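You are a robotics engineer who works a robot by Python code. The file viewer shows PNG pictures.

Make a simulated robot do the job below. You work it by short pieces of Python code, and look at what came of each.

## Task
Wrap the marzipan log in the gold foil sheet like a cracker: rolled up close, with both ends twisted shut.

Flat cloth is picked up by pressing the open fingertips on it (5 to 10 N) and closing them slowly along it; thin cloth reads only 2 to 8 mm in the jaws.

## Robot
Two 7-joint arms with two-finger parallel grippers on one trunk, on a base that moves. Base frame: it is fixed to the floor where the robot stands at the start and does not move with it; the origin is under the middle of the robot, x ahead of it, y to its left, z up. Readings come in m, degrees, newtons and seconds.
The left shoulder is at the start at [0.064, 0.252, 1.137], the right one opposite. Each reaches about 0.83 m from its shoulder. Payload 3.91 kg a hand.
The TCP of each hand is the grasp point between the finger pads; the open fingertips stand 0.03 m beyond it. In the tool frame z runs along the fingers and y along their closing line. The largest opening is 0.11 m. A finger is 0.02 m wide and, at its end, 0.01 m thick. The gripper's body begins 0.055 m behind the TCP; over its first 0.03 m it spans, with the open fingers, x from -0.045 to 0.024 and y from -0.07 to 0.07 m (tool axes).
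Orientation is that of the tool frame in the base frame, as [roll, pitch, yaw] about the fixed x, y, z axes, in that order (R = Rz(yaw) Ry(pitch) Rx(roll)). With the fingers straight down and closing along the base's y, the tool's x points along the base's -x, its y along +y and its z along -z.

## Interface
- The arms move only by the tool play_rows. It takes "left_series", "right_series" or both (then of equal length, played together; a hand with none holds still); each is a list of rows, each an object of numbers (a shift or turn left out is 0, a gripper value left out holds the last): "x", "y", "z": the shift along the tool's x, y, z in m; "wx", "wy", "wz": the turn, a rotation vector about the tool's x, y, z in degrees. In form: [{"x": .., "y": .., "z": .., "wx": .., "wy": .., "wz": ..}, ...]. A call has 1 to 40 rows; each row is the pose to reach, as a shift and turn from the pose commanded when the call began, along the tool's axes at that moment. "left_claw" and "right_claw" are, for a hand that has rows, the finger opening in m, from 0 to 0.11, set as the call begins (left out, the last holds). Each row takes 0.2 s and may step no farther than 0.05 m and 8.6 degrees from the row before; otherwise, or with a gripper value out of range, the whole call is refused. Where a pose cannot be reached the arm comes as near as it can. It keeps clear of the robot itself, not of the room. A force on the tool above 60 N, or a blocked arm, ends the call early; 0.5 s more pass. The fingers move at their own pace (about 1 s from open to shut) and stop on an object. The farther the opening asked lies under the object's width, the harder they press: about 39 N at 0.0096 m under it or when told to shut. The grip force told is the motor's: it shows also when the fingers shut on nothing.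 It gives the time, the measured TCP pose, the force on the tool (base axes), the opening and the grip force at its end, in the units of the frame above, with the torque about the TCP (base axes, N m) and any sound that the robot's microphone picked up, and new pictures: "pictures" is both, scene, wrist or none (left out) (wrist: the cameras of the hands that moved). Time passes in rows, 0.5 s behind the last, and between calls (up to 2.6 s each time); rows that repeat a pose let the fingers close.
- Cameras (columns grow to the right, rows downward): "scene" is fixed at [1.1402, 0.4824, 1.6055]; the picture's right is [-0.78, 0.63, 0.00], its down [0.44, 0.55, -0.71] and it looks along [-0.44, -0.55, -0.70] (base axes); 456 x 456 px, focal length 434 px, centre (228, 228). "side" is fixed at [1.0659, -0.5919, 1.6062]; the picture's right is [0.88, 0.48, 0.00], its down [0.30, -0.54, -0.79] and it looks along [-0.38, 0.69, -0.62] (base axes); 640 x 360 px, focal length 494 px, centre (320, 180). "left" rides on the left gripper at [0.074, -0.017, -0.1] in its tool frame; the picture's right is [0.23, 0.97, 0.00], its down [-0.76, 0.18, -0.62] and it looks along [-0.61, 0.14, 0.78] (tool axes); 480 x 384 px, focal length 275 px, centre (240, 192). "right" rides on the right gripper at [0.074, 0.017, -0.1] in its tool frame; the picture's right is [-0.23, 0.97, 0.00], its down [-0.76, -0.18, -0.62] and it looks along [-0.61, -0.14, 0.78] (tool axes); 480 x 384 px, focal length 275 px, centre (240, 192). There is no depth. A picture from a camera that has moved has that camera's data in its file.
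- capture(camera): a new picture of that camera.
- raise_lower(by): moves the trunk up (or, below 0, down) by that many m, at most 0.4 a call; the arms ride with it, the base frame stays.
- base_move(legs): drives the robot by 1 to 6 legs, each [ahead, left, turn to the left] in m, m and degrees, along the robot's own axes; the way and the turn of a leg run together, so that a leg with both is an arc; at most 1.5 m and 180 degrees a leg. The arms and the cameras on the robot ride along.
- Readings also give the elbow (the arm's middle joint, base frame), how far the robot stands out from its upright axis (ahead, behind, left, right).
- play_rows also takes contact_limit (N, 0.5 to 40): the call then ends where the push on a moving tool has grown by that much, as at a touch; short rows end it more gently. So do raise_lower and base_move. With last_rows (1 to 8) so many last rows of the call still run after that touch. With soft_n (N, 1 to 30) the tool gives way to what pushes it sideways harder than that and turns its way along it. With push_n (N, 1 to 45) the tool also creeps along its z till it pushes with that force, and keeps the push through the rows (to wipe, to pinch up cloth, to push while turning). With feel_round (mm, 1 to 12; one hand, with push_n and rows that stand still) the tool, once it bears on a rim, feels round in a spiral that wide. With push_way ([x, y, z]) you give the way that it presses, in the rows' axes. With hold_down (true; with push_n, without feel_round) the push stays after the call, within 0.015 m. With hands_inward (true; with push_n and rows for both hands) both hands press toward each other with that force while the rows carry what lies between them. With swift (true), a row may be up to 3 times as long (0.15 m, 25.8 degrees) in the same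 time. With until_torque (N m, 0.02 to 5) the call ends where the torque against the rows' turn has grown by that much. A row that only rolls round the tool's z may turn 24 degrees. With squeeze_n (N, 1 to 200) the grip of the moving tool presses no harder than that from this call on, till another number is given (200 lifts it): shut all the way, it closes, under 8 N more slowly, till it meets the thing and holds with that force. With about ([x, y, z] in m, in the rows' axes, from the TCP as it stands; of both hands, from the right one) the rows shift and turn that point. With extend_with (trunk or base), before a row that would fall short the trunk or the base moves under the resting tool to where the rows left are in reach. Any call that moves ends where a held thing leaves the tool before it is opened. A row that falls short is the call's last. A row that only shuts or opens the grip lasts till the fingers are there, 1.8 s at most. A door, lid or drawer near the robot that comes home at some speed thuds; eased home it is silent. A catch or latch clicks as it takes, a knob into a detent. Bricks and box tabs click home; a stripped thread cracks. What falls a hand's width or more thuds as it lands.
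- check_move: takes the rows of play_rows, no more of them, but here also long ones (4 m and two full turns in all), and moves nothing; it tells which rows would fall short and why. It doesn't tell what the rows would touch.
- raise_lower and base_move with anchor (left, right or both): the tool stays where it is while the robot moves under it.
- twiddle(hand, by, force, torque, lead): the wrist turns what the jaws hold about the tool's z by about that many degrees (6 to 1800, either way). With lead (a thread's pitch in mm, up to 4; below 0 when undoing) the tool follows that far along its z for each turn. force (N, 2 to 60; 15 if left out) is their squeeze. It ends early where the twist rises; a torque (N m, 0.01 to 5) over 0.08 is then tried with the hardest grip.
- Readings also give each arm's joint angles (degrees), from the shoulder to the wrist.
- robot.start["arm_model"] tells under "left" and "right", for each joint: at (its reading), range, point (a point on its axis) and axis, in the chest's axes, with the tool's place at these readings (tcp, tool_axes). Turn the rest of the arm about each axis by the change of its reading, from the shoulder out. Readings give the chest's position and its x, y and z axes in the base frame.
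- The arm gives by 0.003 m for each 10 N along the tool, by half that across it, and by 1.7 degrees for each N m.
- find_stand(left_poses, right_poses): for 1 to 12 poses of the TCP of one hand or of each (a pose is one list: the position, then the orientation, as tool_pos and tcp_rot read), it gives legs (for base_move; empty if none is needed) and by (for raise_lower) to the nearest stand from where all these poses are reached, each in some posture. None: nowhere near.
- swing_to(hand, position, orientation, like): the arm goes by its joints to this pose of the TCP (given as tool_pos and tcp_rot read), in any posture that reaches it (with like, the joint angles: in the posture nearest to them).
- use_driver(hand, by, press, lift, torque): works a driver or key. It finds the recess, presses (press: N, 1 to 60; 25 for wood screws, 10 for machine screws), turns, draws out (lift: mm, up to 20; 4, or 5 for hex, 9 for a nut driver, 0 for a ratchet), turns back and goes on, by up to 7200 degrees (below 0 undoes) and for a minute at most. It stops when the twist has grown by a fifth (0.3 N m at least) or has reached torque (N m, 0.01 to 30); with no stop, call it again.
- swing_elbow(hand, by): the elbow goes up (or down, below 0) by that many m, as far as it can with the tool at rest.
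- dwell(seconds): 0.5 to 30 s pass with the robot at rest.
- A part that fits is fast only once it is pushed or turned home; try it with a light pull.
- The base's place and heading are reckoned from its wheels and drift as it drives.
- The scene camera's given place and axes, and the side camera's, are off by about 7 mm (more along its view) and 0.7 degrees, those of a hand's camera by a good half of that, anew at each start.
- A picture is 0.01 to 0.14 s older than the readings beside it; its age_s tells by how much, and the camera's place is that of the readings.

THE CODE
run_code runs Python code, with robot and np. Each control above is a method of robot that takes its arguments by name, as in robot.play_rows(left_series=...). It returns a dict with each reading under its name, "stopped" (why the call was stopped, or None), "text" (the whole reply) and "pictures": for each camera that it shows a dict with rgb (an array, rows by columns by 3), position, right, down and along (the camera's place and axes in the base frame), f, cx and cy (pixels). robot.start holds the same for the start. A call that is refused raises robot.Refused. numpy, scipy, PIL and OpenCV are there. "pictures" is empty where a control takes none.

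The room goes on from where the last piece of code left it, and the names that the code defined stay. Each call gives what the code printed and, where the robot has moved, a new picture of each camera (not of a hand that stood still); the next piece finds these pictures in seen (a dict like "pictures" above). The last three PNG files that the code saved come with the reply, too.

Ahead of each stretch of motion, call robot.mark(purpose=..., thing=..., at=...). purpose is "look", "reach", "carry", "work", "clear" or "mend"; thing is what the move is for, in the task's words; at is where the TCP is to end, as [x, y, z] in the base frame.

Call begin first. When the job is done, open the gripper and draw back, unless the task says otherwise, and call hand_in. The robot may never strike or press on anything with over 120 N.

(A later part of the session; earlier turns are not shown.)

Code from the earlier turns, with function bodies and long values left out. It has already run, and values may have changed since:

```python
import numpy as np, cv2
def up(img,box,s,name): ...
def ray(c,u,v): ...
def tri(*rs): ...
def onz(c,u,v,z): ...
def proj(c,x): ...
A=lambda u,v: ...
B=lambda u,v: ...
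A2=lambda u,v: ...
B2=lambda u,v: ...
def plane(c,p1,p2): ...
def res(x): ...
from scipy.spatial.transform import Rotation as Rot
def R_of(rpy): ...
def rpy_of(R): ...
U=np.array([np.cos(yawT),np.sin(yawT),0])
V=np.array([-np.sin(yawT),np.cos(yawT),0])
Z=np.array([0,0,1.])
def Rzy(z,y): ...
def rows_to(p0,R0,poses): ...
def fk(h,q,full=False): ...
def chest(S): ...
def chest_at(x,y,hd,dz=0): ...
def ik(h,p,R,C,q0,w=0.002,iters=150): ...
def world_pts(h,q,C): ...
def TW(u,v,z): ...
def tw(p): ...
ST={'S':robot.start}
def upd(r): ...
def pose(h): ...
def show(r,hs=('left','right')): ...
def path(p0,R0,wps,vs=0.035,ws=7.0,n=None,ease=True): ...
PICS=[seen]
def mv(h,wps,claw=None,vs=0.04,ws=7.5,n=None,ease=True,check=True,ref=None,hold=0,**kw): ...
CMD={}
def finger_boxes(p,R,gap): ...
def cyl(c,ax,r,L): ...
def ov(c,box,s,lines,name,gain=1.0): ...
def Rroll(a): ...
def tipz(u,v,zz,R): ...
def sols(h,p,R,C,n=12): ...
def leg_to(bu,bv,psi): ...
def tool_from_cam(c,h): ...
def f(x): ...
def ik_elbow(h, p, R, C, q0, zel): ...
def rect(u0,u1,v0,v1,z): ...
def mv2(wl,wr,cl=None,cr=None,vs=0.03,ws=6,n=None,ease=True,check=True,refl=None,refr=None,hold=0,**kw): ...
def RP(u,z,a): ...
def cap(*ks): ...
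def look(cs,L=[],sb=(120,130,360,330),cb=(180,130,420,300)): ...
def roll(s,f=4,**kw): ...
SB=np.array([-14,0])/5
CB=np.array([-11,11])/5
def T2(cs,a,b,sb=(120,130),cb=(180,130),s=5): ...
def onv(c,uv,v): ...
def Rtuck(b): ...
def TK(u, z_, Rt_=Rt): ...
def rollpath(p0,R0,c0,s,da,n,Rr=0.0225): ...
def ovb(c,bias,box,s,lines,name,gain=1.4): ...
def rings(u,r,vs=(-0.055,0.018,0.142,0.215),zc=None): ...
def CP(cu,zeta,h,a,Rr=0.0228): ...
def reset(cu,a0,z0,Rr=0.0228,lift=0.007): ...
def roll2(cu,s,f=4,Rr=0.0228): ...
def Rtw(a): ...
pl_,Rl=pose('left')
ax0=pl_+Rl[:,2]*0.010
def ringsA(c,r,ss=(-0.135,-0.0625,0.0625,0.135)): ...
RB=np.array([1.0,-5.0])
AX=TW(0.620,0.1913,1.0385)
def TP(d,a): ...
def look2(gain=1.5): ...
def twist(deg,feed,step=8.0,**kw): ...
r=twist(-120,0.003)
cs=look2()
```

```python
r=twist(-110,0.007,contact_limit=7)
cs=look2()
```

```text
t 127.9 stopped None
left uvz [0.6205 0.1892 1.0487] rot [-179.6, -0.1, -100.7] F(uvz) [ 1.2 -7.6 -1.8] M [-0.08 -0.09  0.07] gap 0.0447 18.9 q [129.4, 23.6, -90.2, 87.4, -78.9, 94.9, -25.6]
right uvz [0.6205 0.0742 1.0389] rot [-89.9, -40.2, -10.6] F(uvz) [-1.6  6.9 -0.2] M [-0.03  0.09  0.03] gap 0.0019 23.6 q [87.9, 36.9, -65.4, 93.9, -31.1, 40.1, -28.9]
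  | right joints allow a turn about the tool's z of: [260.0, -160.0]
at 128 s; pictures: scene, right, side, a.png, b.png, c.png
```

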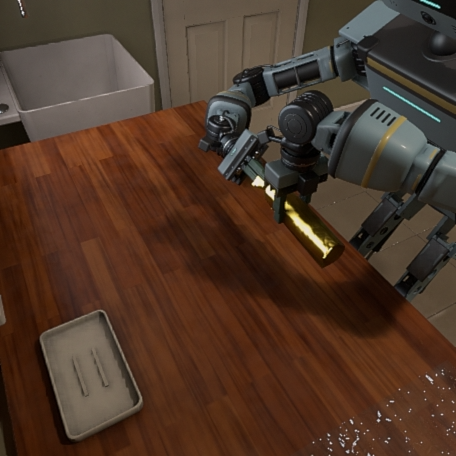

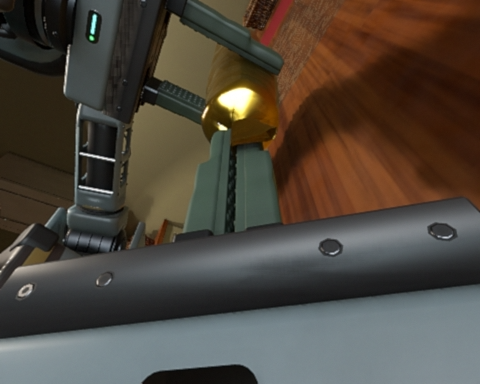

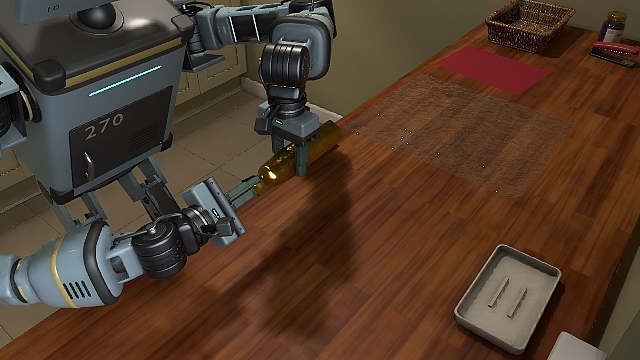

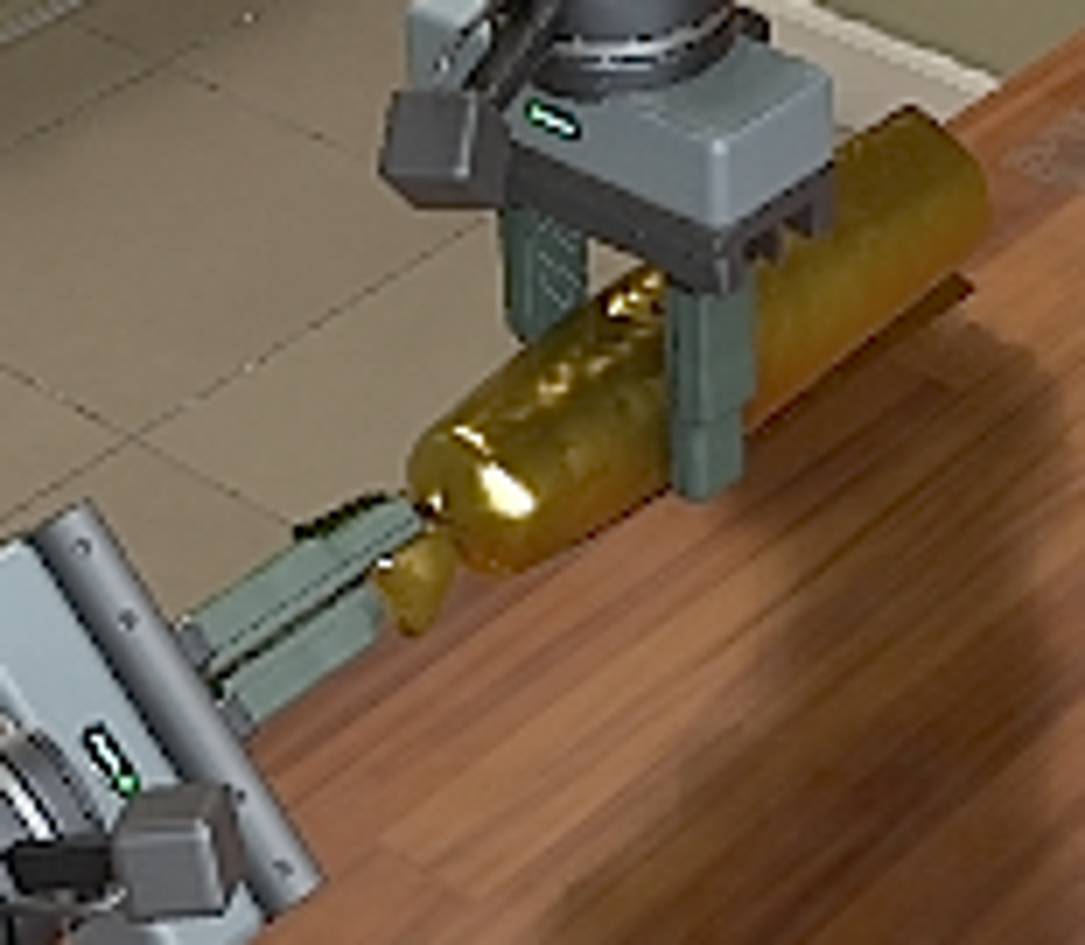

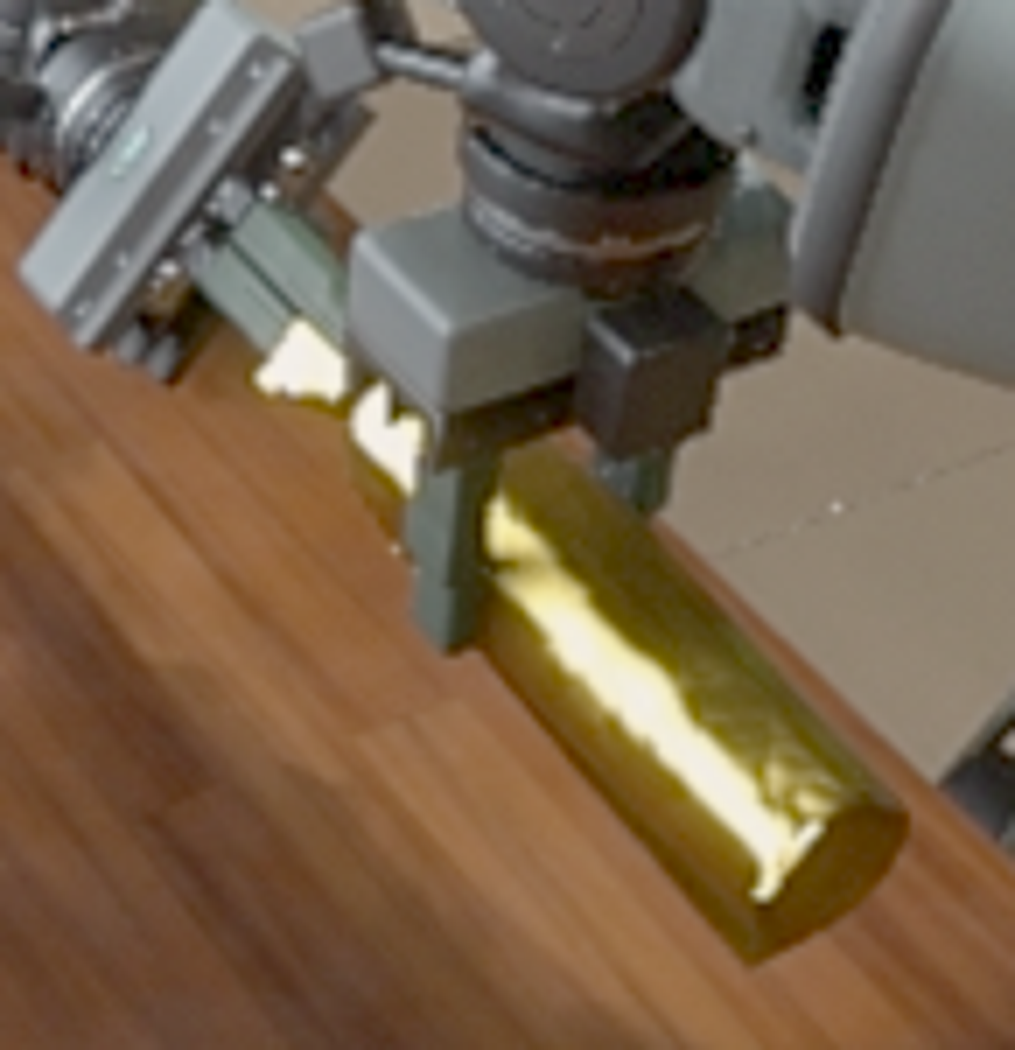

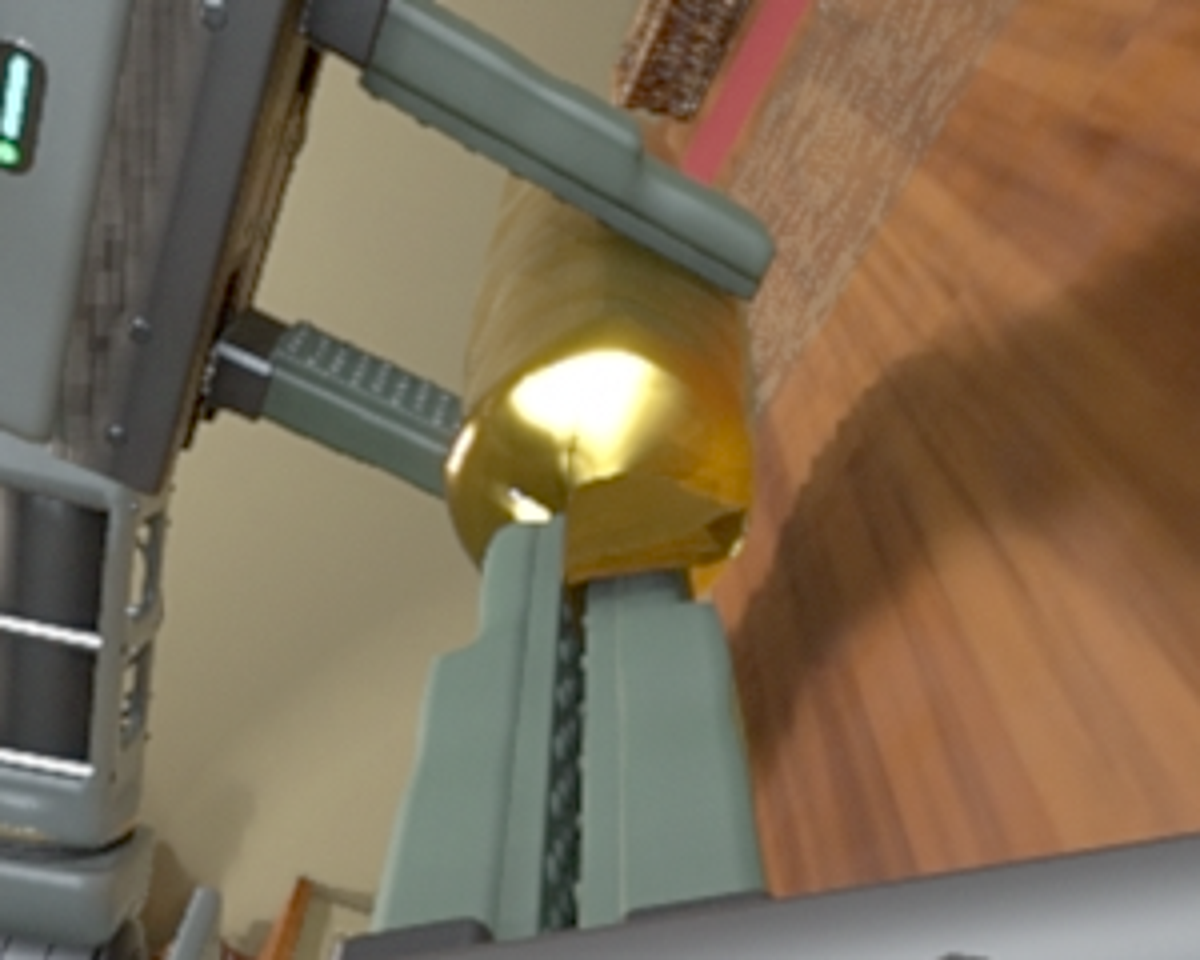

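```python
print(tw(np.array(ST['S']['right_elbow'])))
r=twist(-135,0.007,contact_limit=7)
print(tw(np.array(ST['S']['right_elbow'])))
cs=look2()
```

```text
[ 0.4053 -0.3369  1.0119]
t 131.7 stopped None
left uvz [0.6202 0.1897 1.0486] rot [-179.6, -0.2, -100.9] F(uvz) [-0.8 -5.5 -2.9] M [-0.08 -0.13 -0.04] gap 0.0447 18.7 q [129.3, 23.7, -90.3, 87.5, -79.0, 94.9, -25.7]
right uvz [0.6199 0.0806 1.0396] rot [89.9, -5.3, 169.0] F(uvz) [1.5 4.8 0.2] M [-0.03  0.17 -0.07] gap 0.0019 23.5 q [72.1, 25.8, -40.0, 93.8, -60.2, 52.5, -145.3]
  | right joints allow a turn about the tool's z of: [360.0, -30.0]
[ 0.3867 -0.2837  0.9349]
at 132 s; pictures: scene, right, side, a.png, b.png, c.png
```

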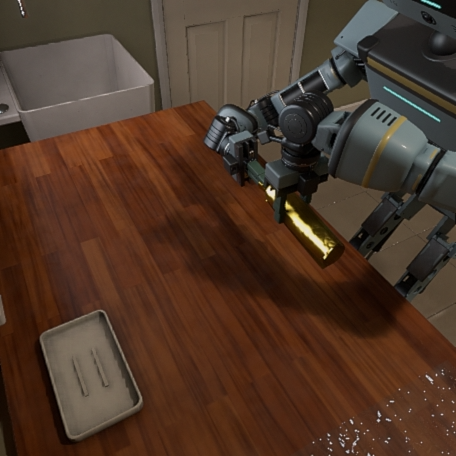

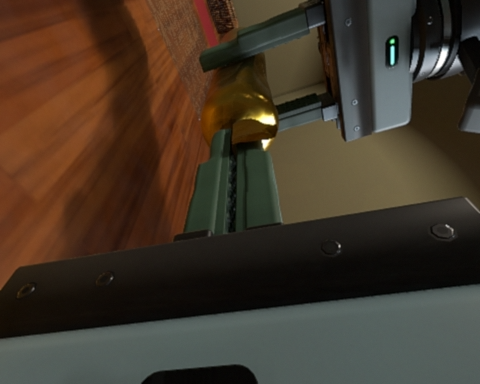

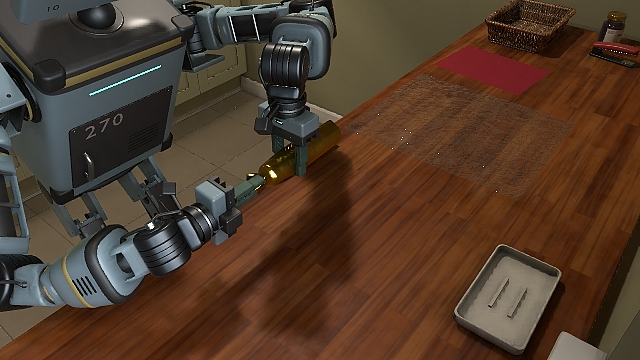

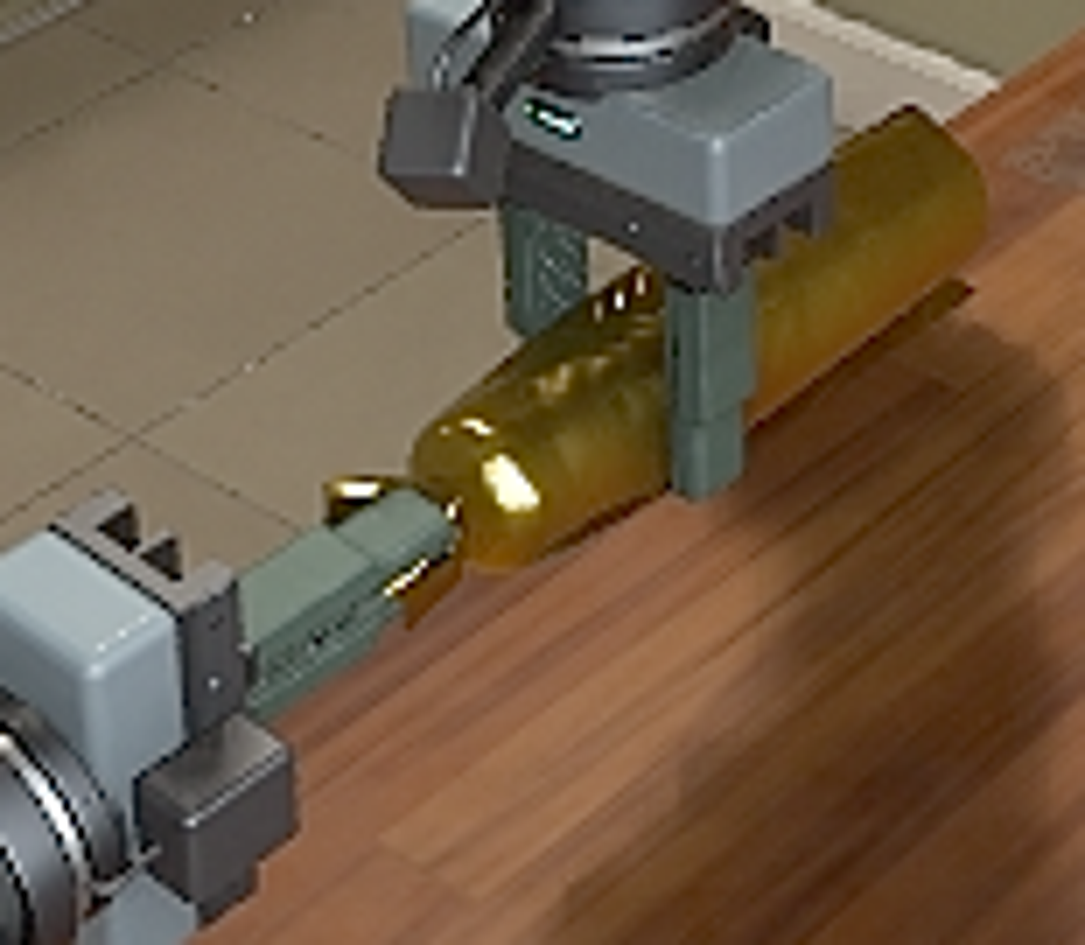

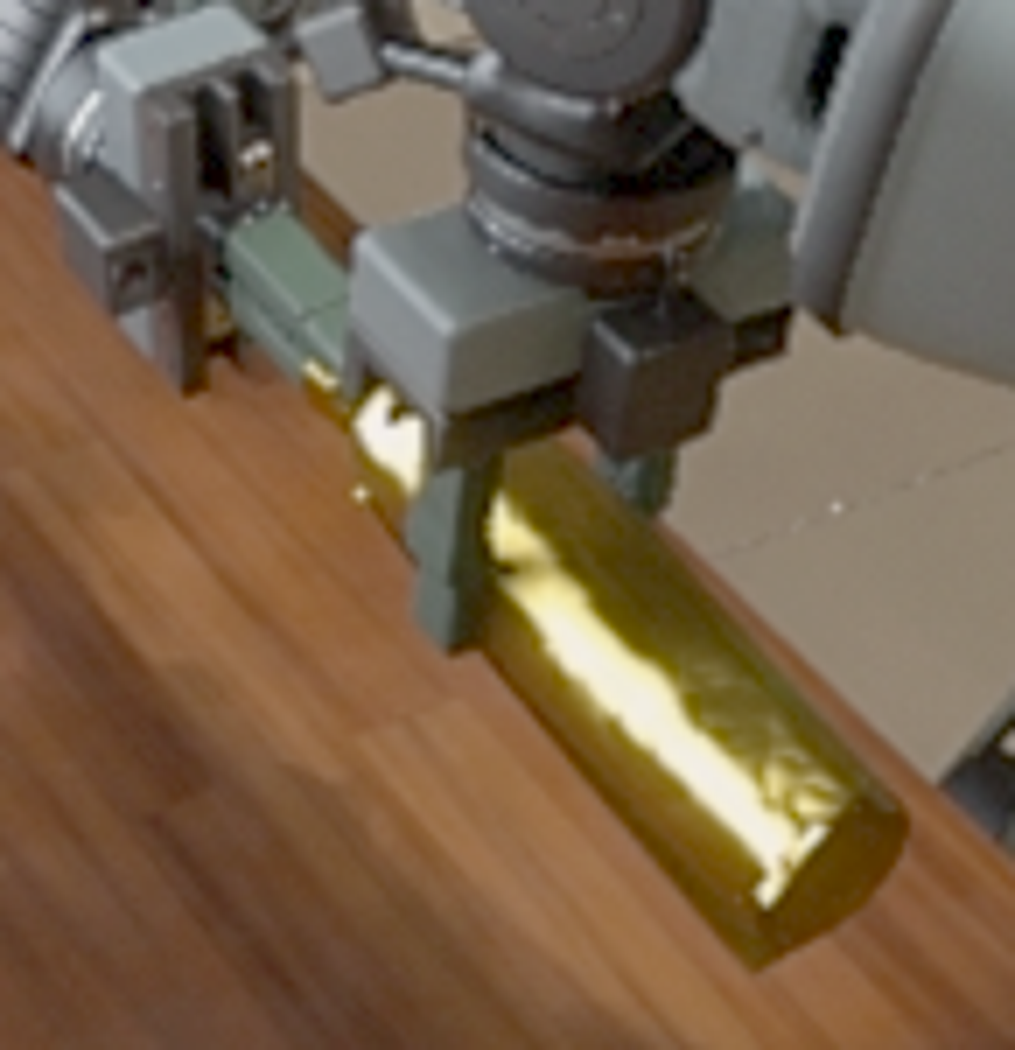

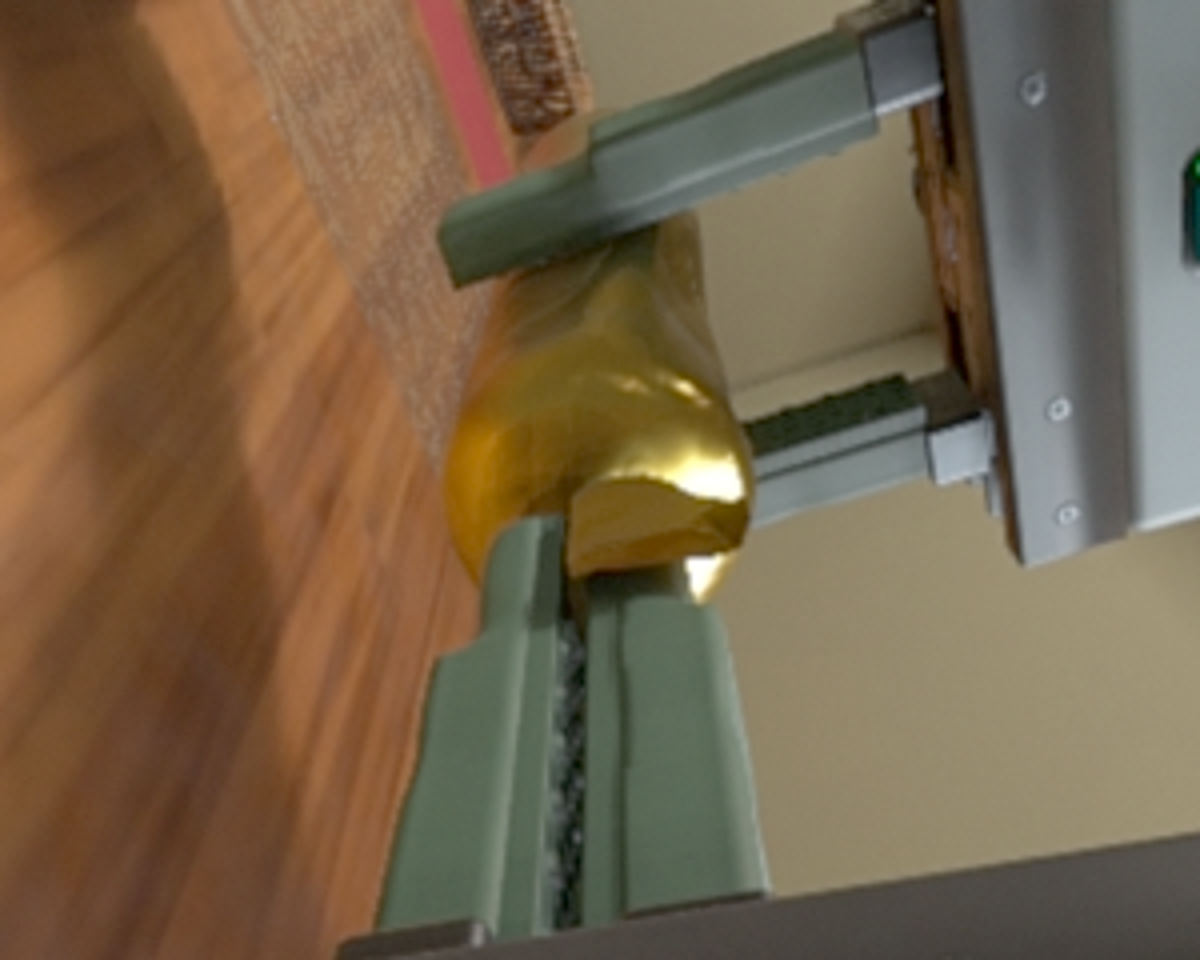

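```python
robot.mark(purpose='clear',thing='end of the gold foil sheet',at=list(map(float,TP(0.15,-85)[0])))
p,R=CMD['right']
r=mv('right',[(p+V*0.002,R)],n=3,ease=False,ref=CMD['right'],claw=0.09,check=False)
cs=look2()
```

```text
t 133.8 stopped None
right uvz [0.6198 0.081  1.0391] rot [90.2, -4.9, 169.4] F(uvz) [-0.4  0.2 -0.7] M [-0.02  0.02  0.  ] gap 0.0903 0.1 q [72.2, 25.7, -40.0, 93.6, -60.3, 52.8, -145.7]
  | right joints allow a turn about the tool's z of: [360.0, -30.0]
at 134 s; pictures: scene, right, side, a.png, b.png, c.png
```

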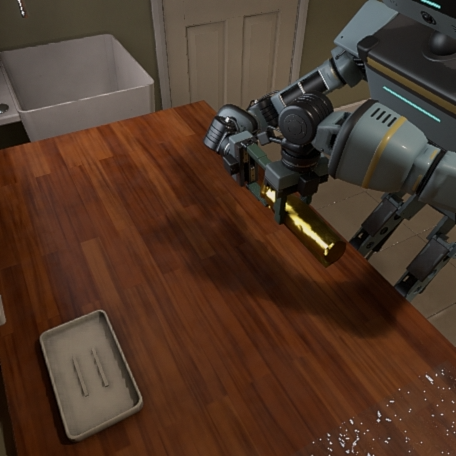

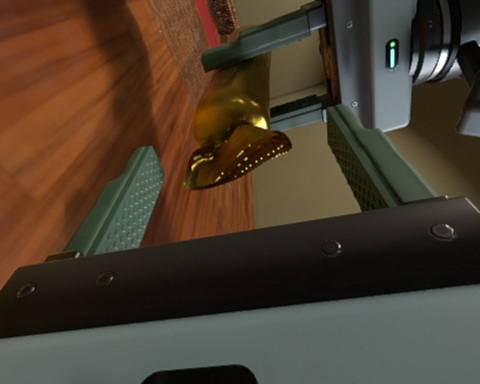

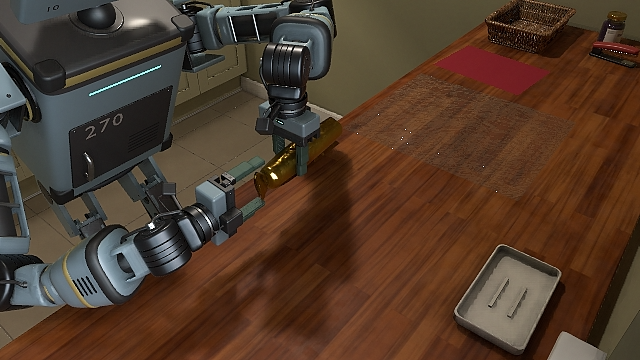

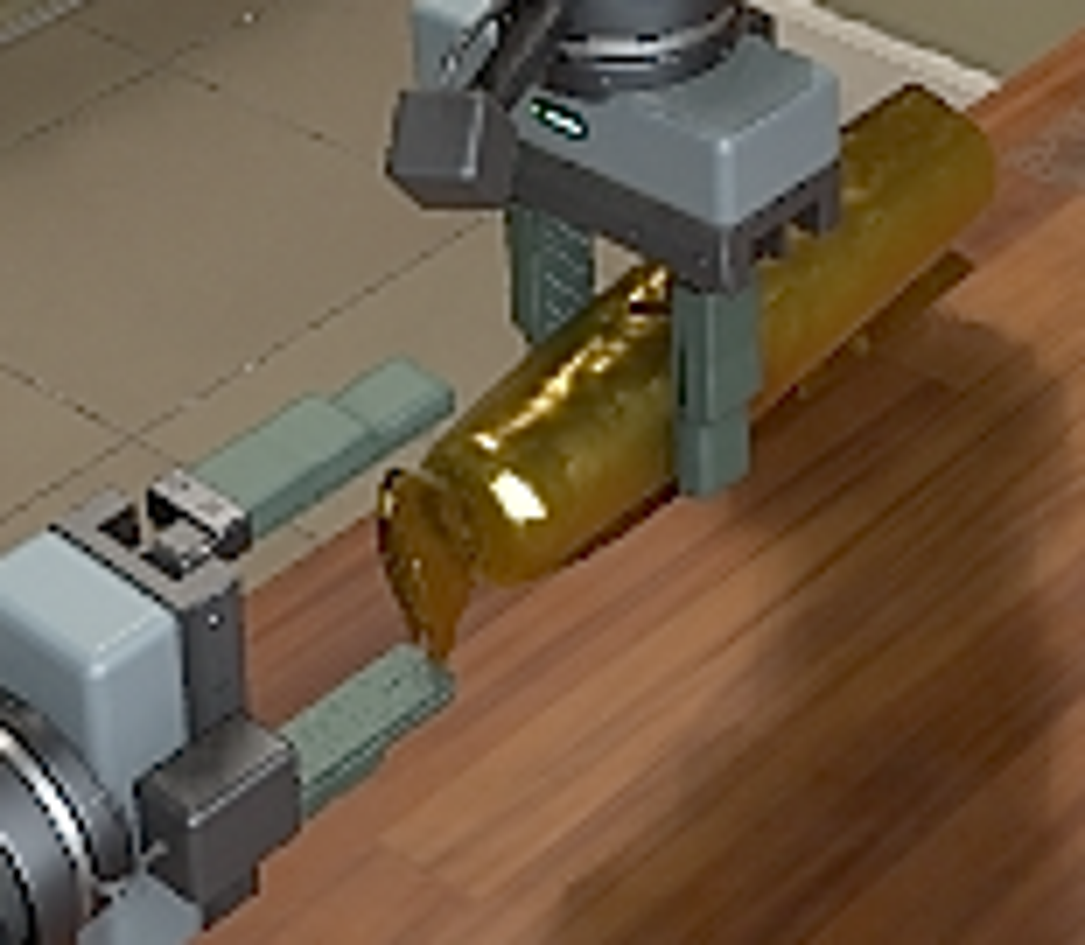

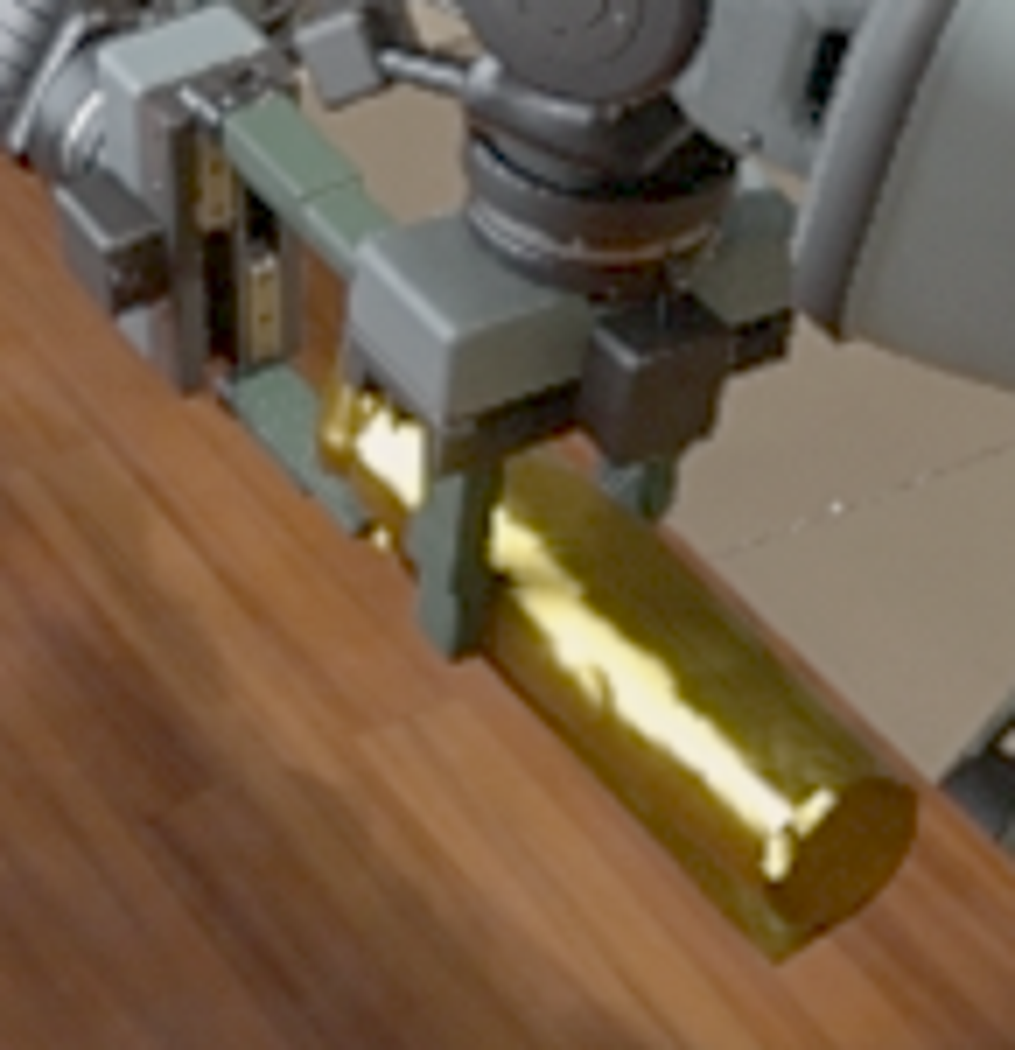

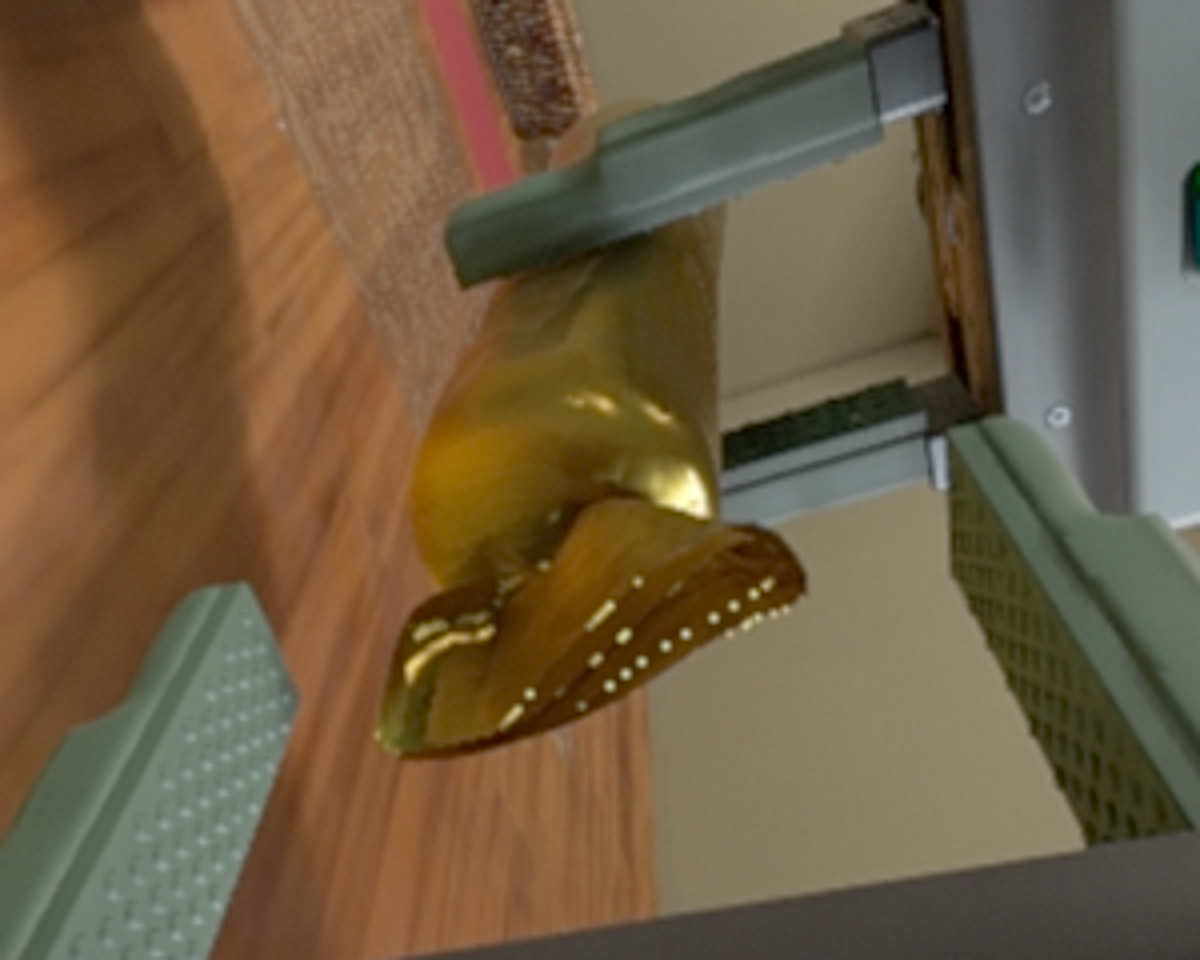

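```python
p,R=CMD['right']
r=mv('right',[(TP(0.168,-85)[0],R)],vs=0.02,ref=CMD['right']);print(tw(np.array(r['right_elbow'])))
robot.mark(purpose='carry',thing='marzipan log in the gold foil sheet',at=list(map(float,CMD['left'][0])))
def spin(h,deg,n):
    w=np.ones(n);w[0]=w[-1]=1/3;w[1]=w[-2]=2/3
    rows=[dict(wz=float(x)) for x in deg*np.cumsum(w)/w.sum()]
    c=robot.check_move(**{h+'_series':rows})['text']
    if 'fall short' in c: print(c);return
    r=upd(robot.play_rows(**{h+'_series':rows}));p,R=CMD[h];CMD[h]=(p,R@Rot.from_euler('z',deg,degrees=True).as_matrix());show(r,(h,));return r
r=spin('left',-125,11)
cs=cap('scene','side');PICS.append(cs)
ov(cs['side'],(225,95,385,205),7,[],'a.png',1.5);ov(cs['scene'],(215,150,360,280),7,[],'b.png',1.9)
```

```text
t 135.6 stopped None
right uvz [ 0.6207 -0.004   1.0391] rot [90.2, -4.9, 169.4] F(uvz) [-0.5 -0.7  0.6] M [0.03 0.03 0.  ] gap 0.0903 0.0 q [68.6, 33.6, -32.6, 93.7, -53.4, 61.2, -149.4]
  | right joints allow a turn about the tool's z of: [360.0, -30.0]
[ 0.3597 -0.3265  0.9413]
t 138.1 stopped None
left uvz [0.6208 0.1921 1.0508] rot [179.9, -0.1, 24.3] F(uvz) [ 0.2  0.5 -1.3] M [0.02 0.01 0.01] gap 0.0451 18.9 q [134.7, 23.3, -98.1, 87.2, -73.7, 89.9, 97.7]
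  | left joints allow a turn about the tool's z of: [270.0, -100.0]
at 138 s; pictures: scene, right, left, side, a.png, b.png
```

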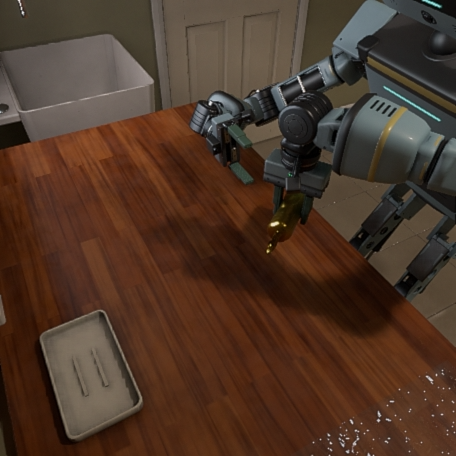

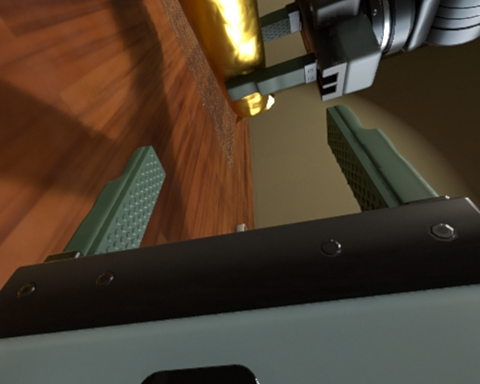

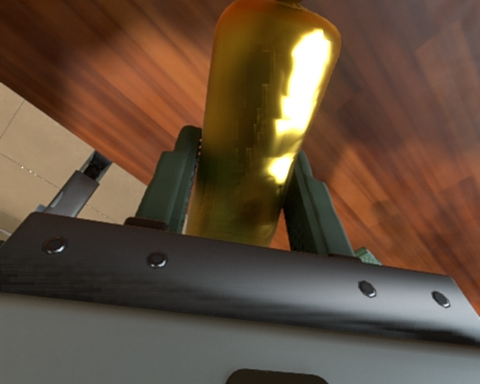

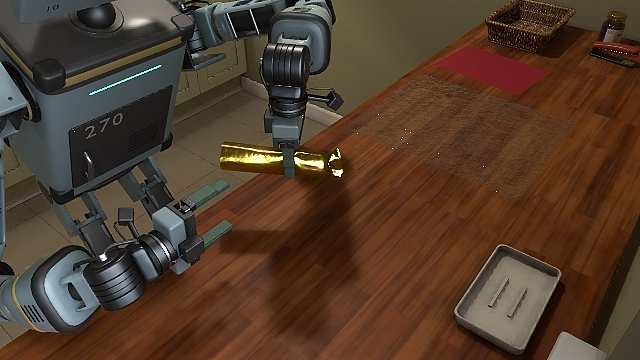

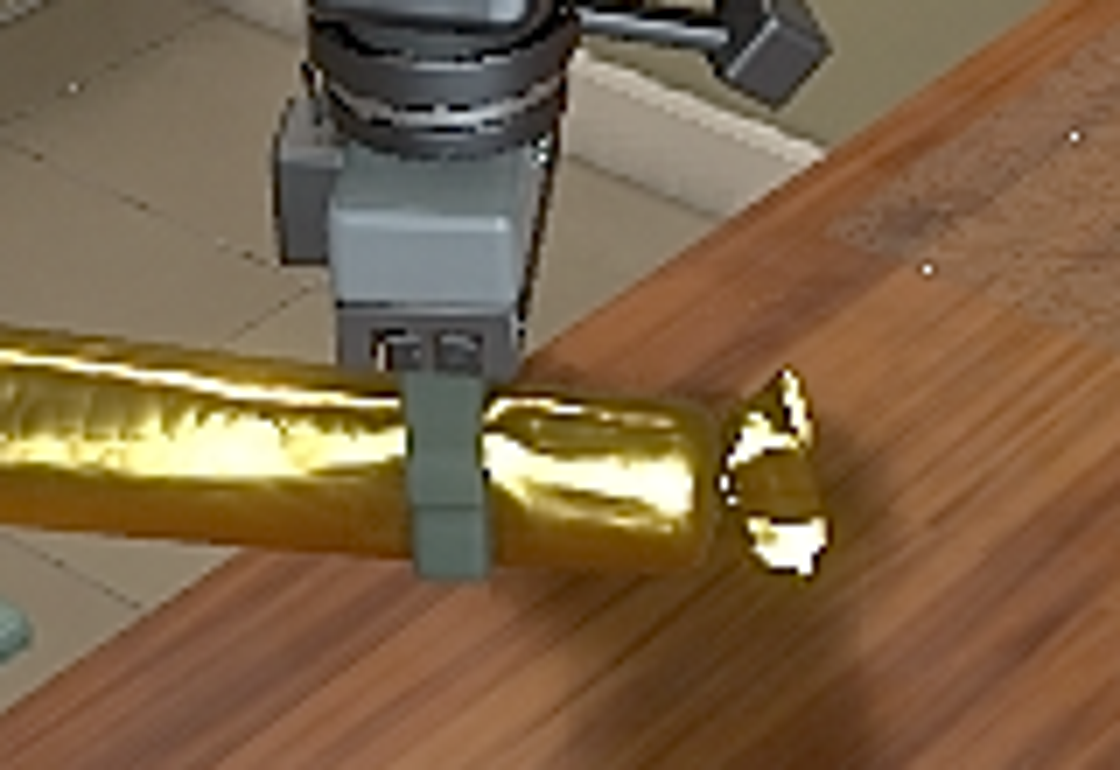

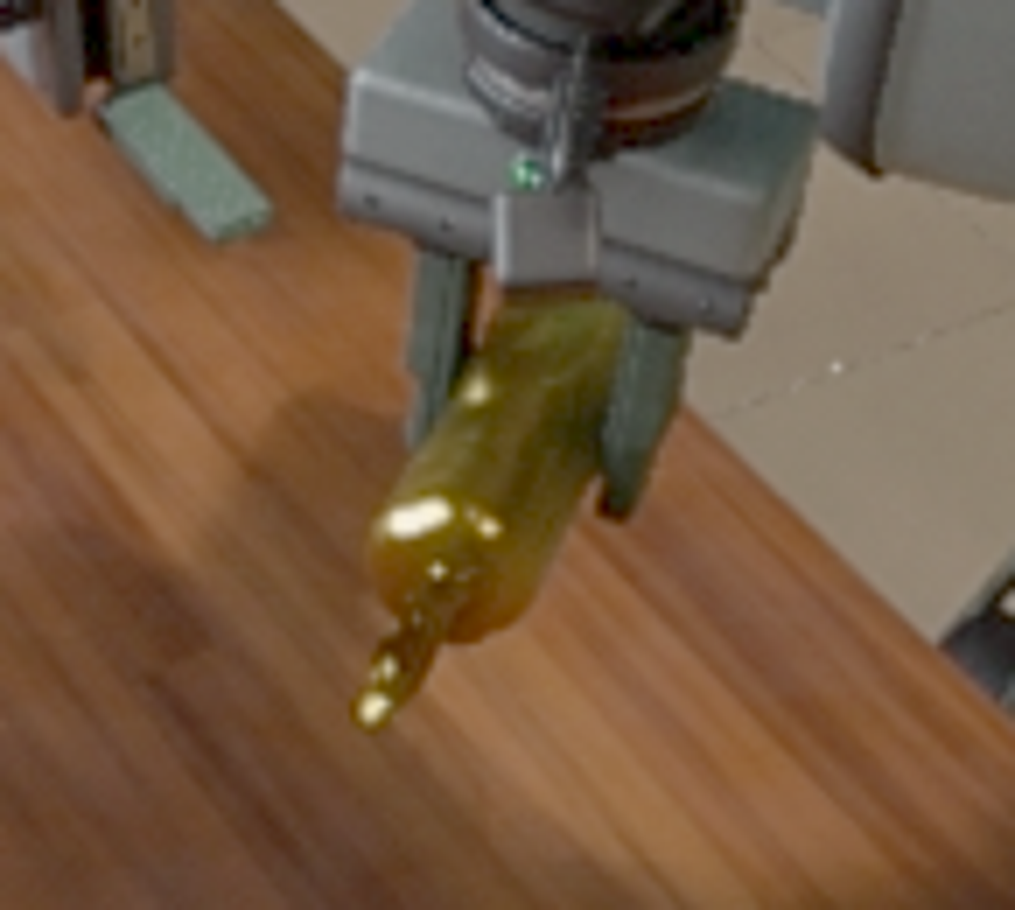

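```python
Rf=Rzy(-Z,U)@Rot.from_euler('y',2.5,degrees=True).as_matrix()
r=mv('left',[(CMD['left'][0],Rf)],ws=8,ref=CMD['left'])
cs=cap('scene','side','right');PICS.append(cs)
pl_,Rl=pose('left');ax0=pl_+Rl[:,2]*0.010;print(tw(ax0))
ovb(cs['side'],SB,(220,105,355,220),8,ringsA(ax0,0.0235),'a.png',1.6)
ovb(cs['scene'],CB,(235,150,360,280),8,ringsA(ax0,0.0235),'b.png',1.9)
RB=np.array([-3.0,-5.0])
ovb(cs['right'],RB,(160,0,340,170),6,ringsA(ax0,0.0235),'c.png',2.3)
```

```text
t 143.2 stopped None
left uvz [0.6201 0.1919 1.0503] rot [179.8, -2.2, 79.3] F(uvz) [ 0.5  0.5 -2.7] M [0.01 0.   0.  ] gap 0.0451 19.1 q [139.2, 21.6, -104.1, 86.8, -70.2, 87.8, 151.9]
  | left joints allow a turn about the tool's z of: [320.0, -20.0]
[0.6201 0.1922 1.0403]
at 143 s; pictures: scene, left, side, a.png, b.png, c.png
```

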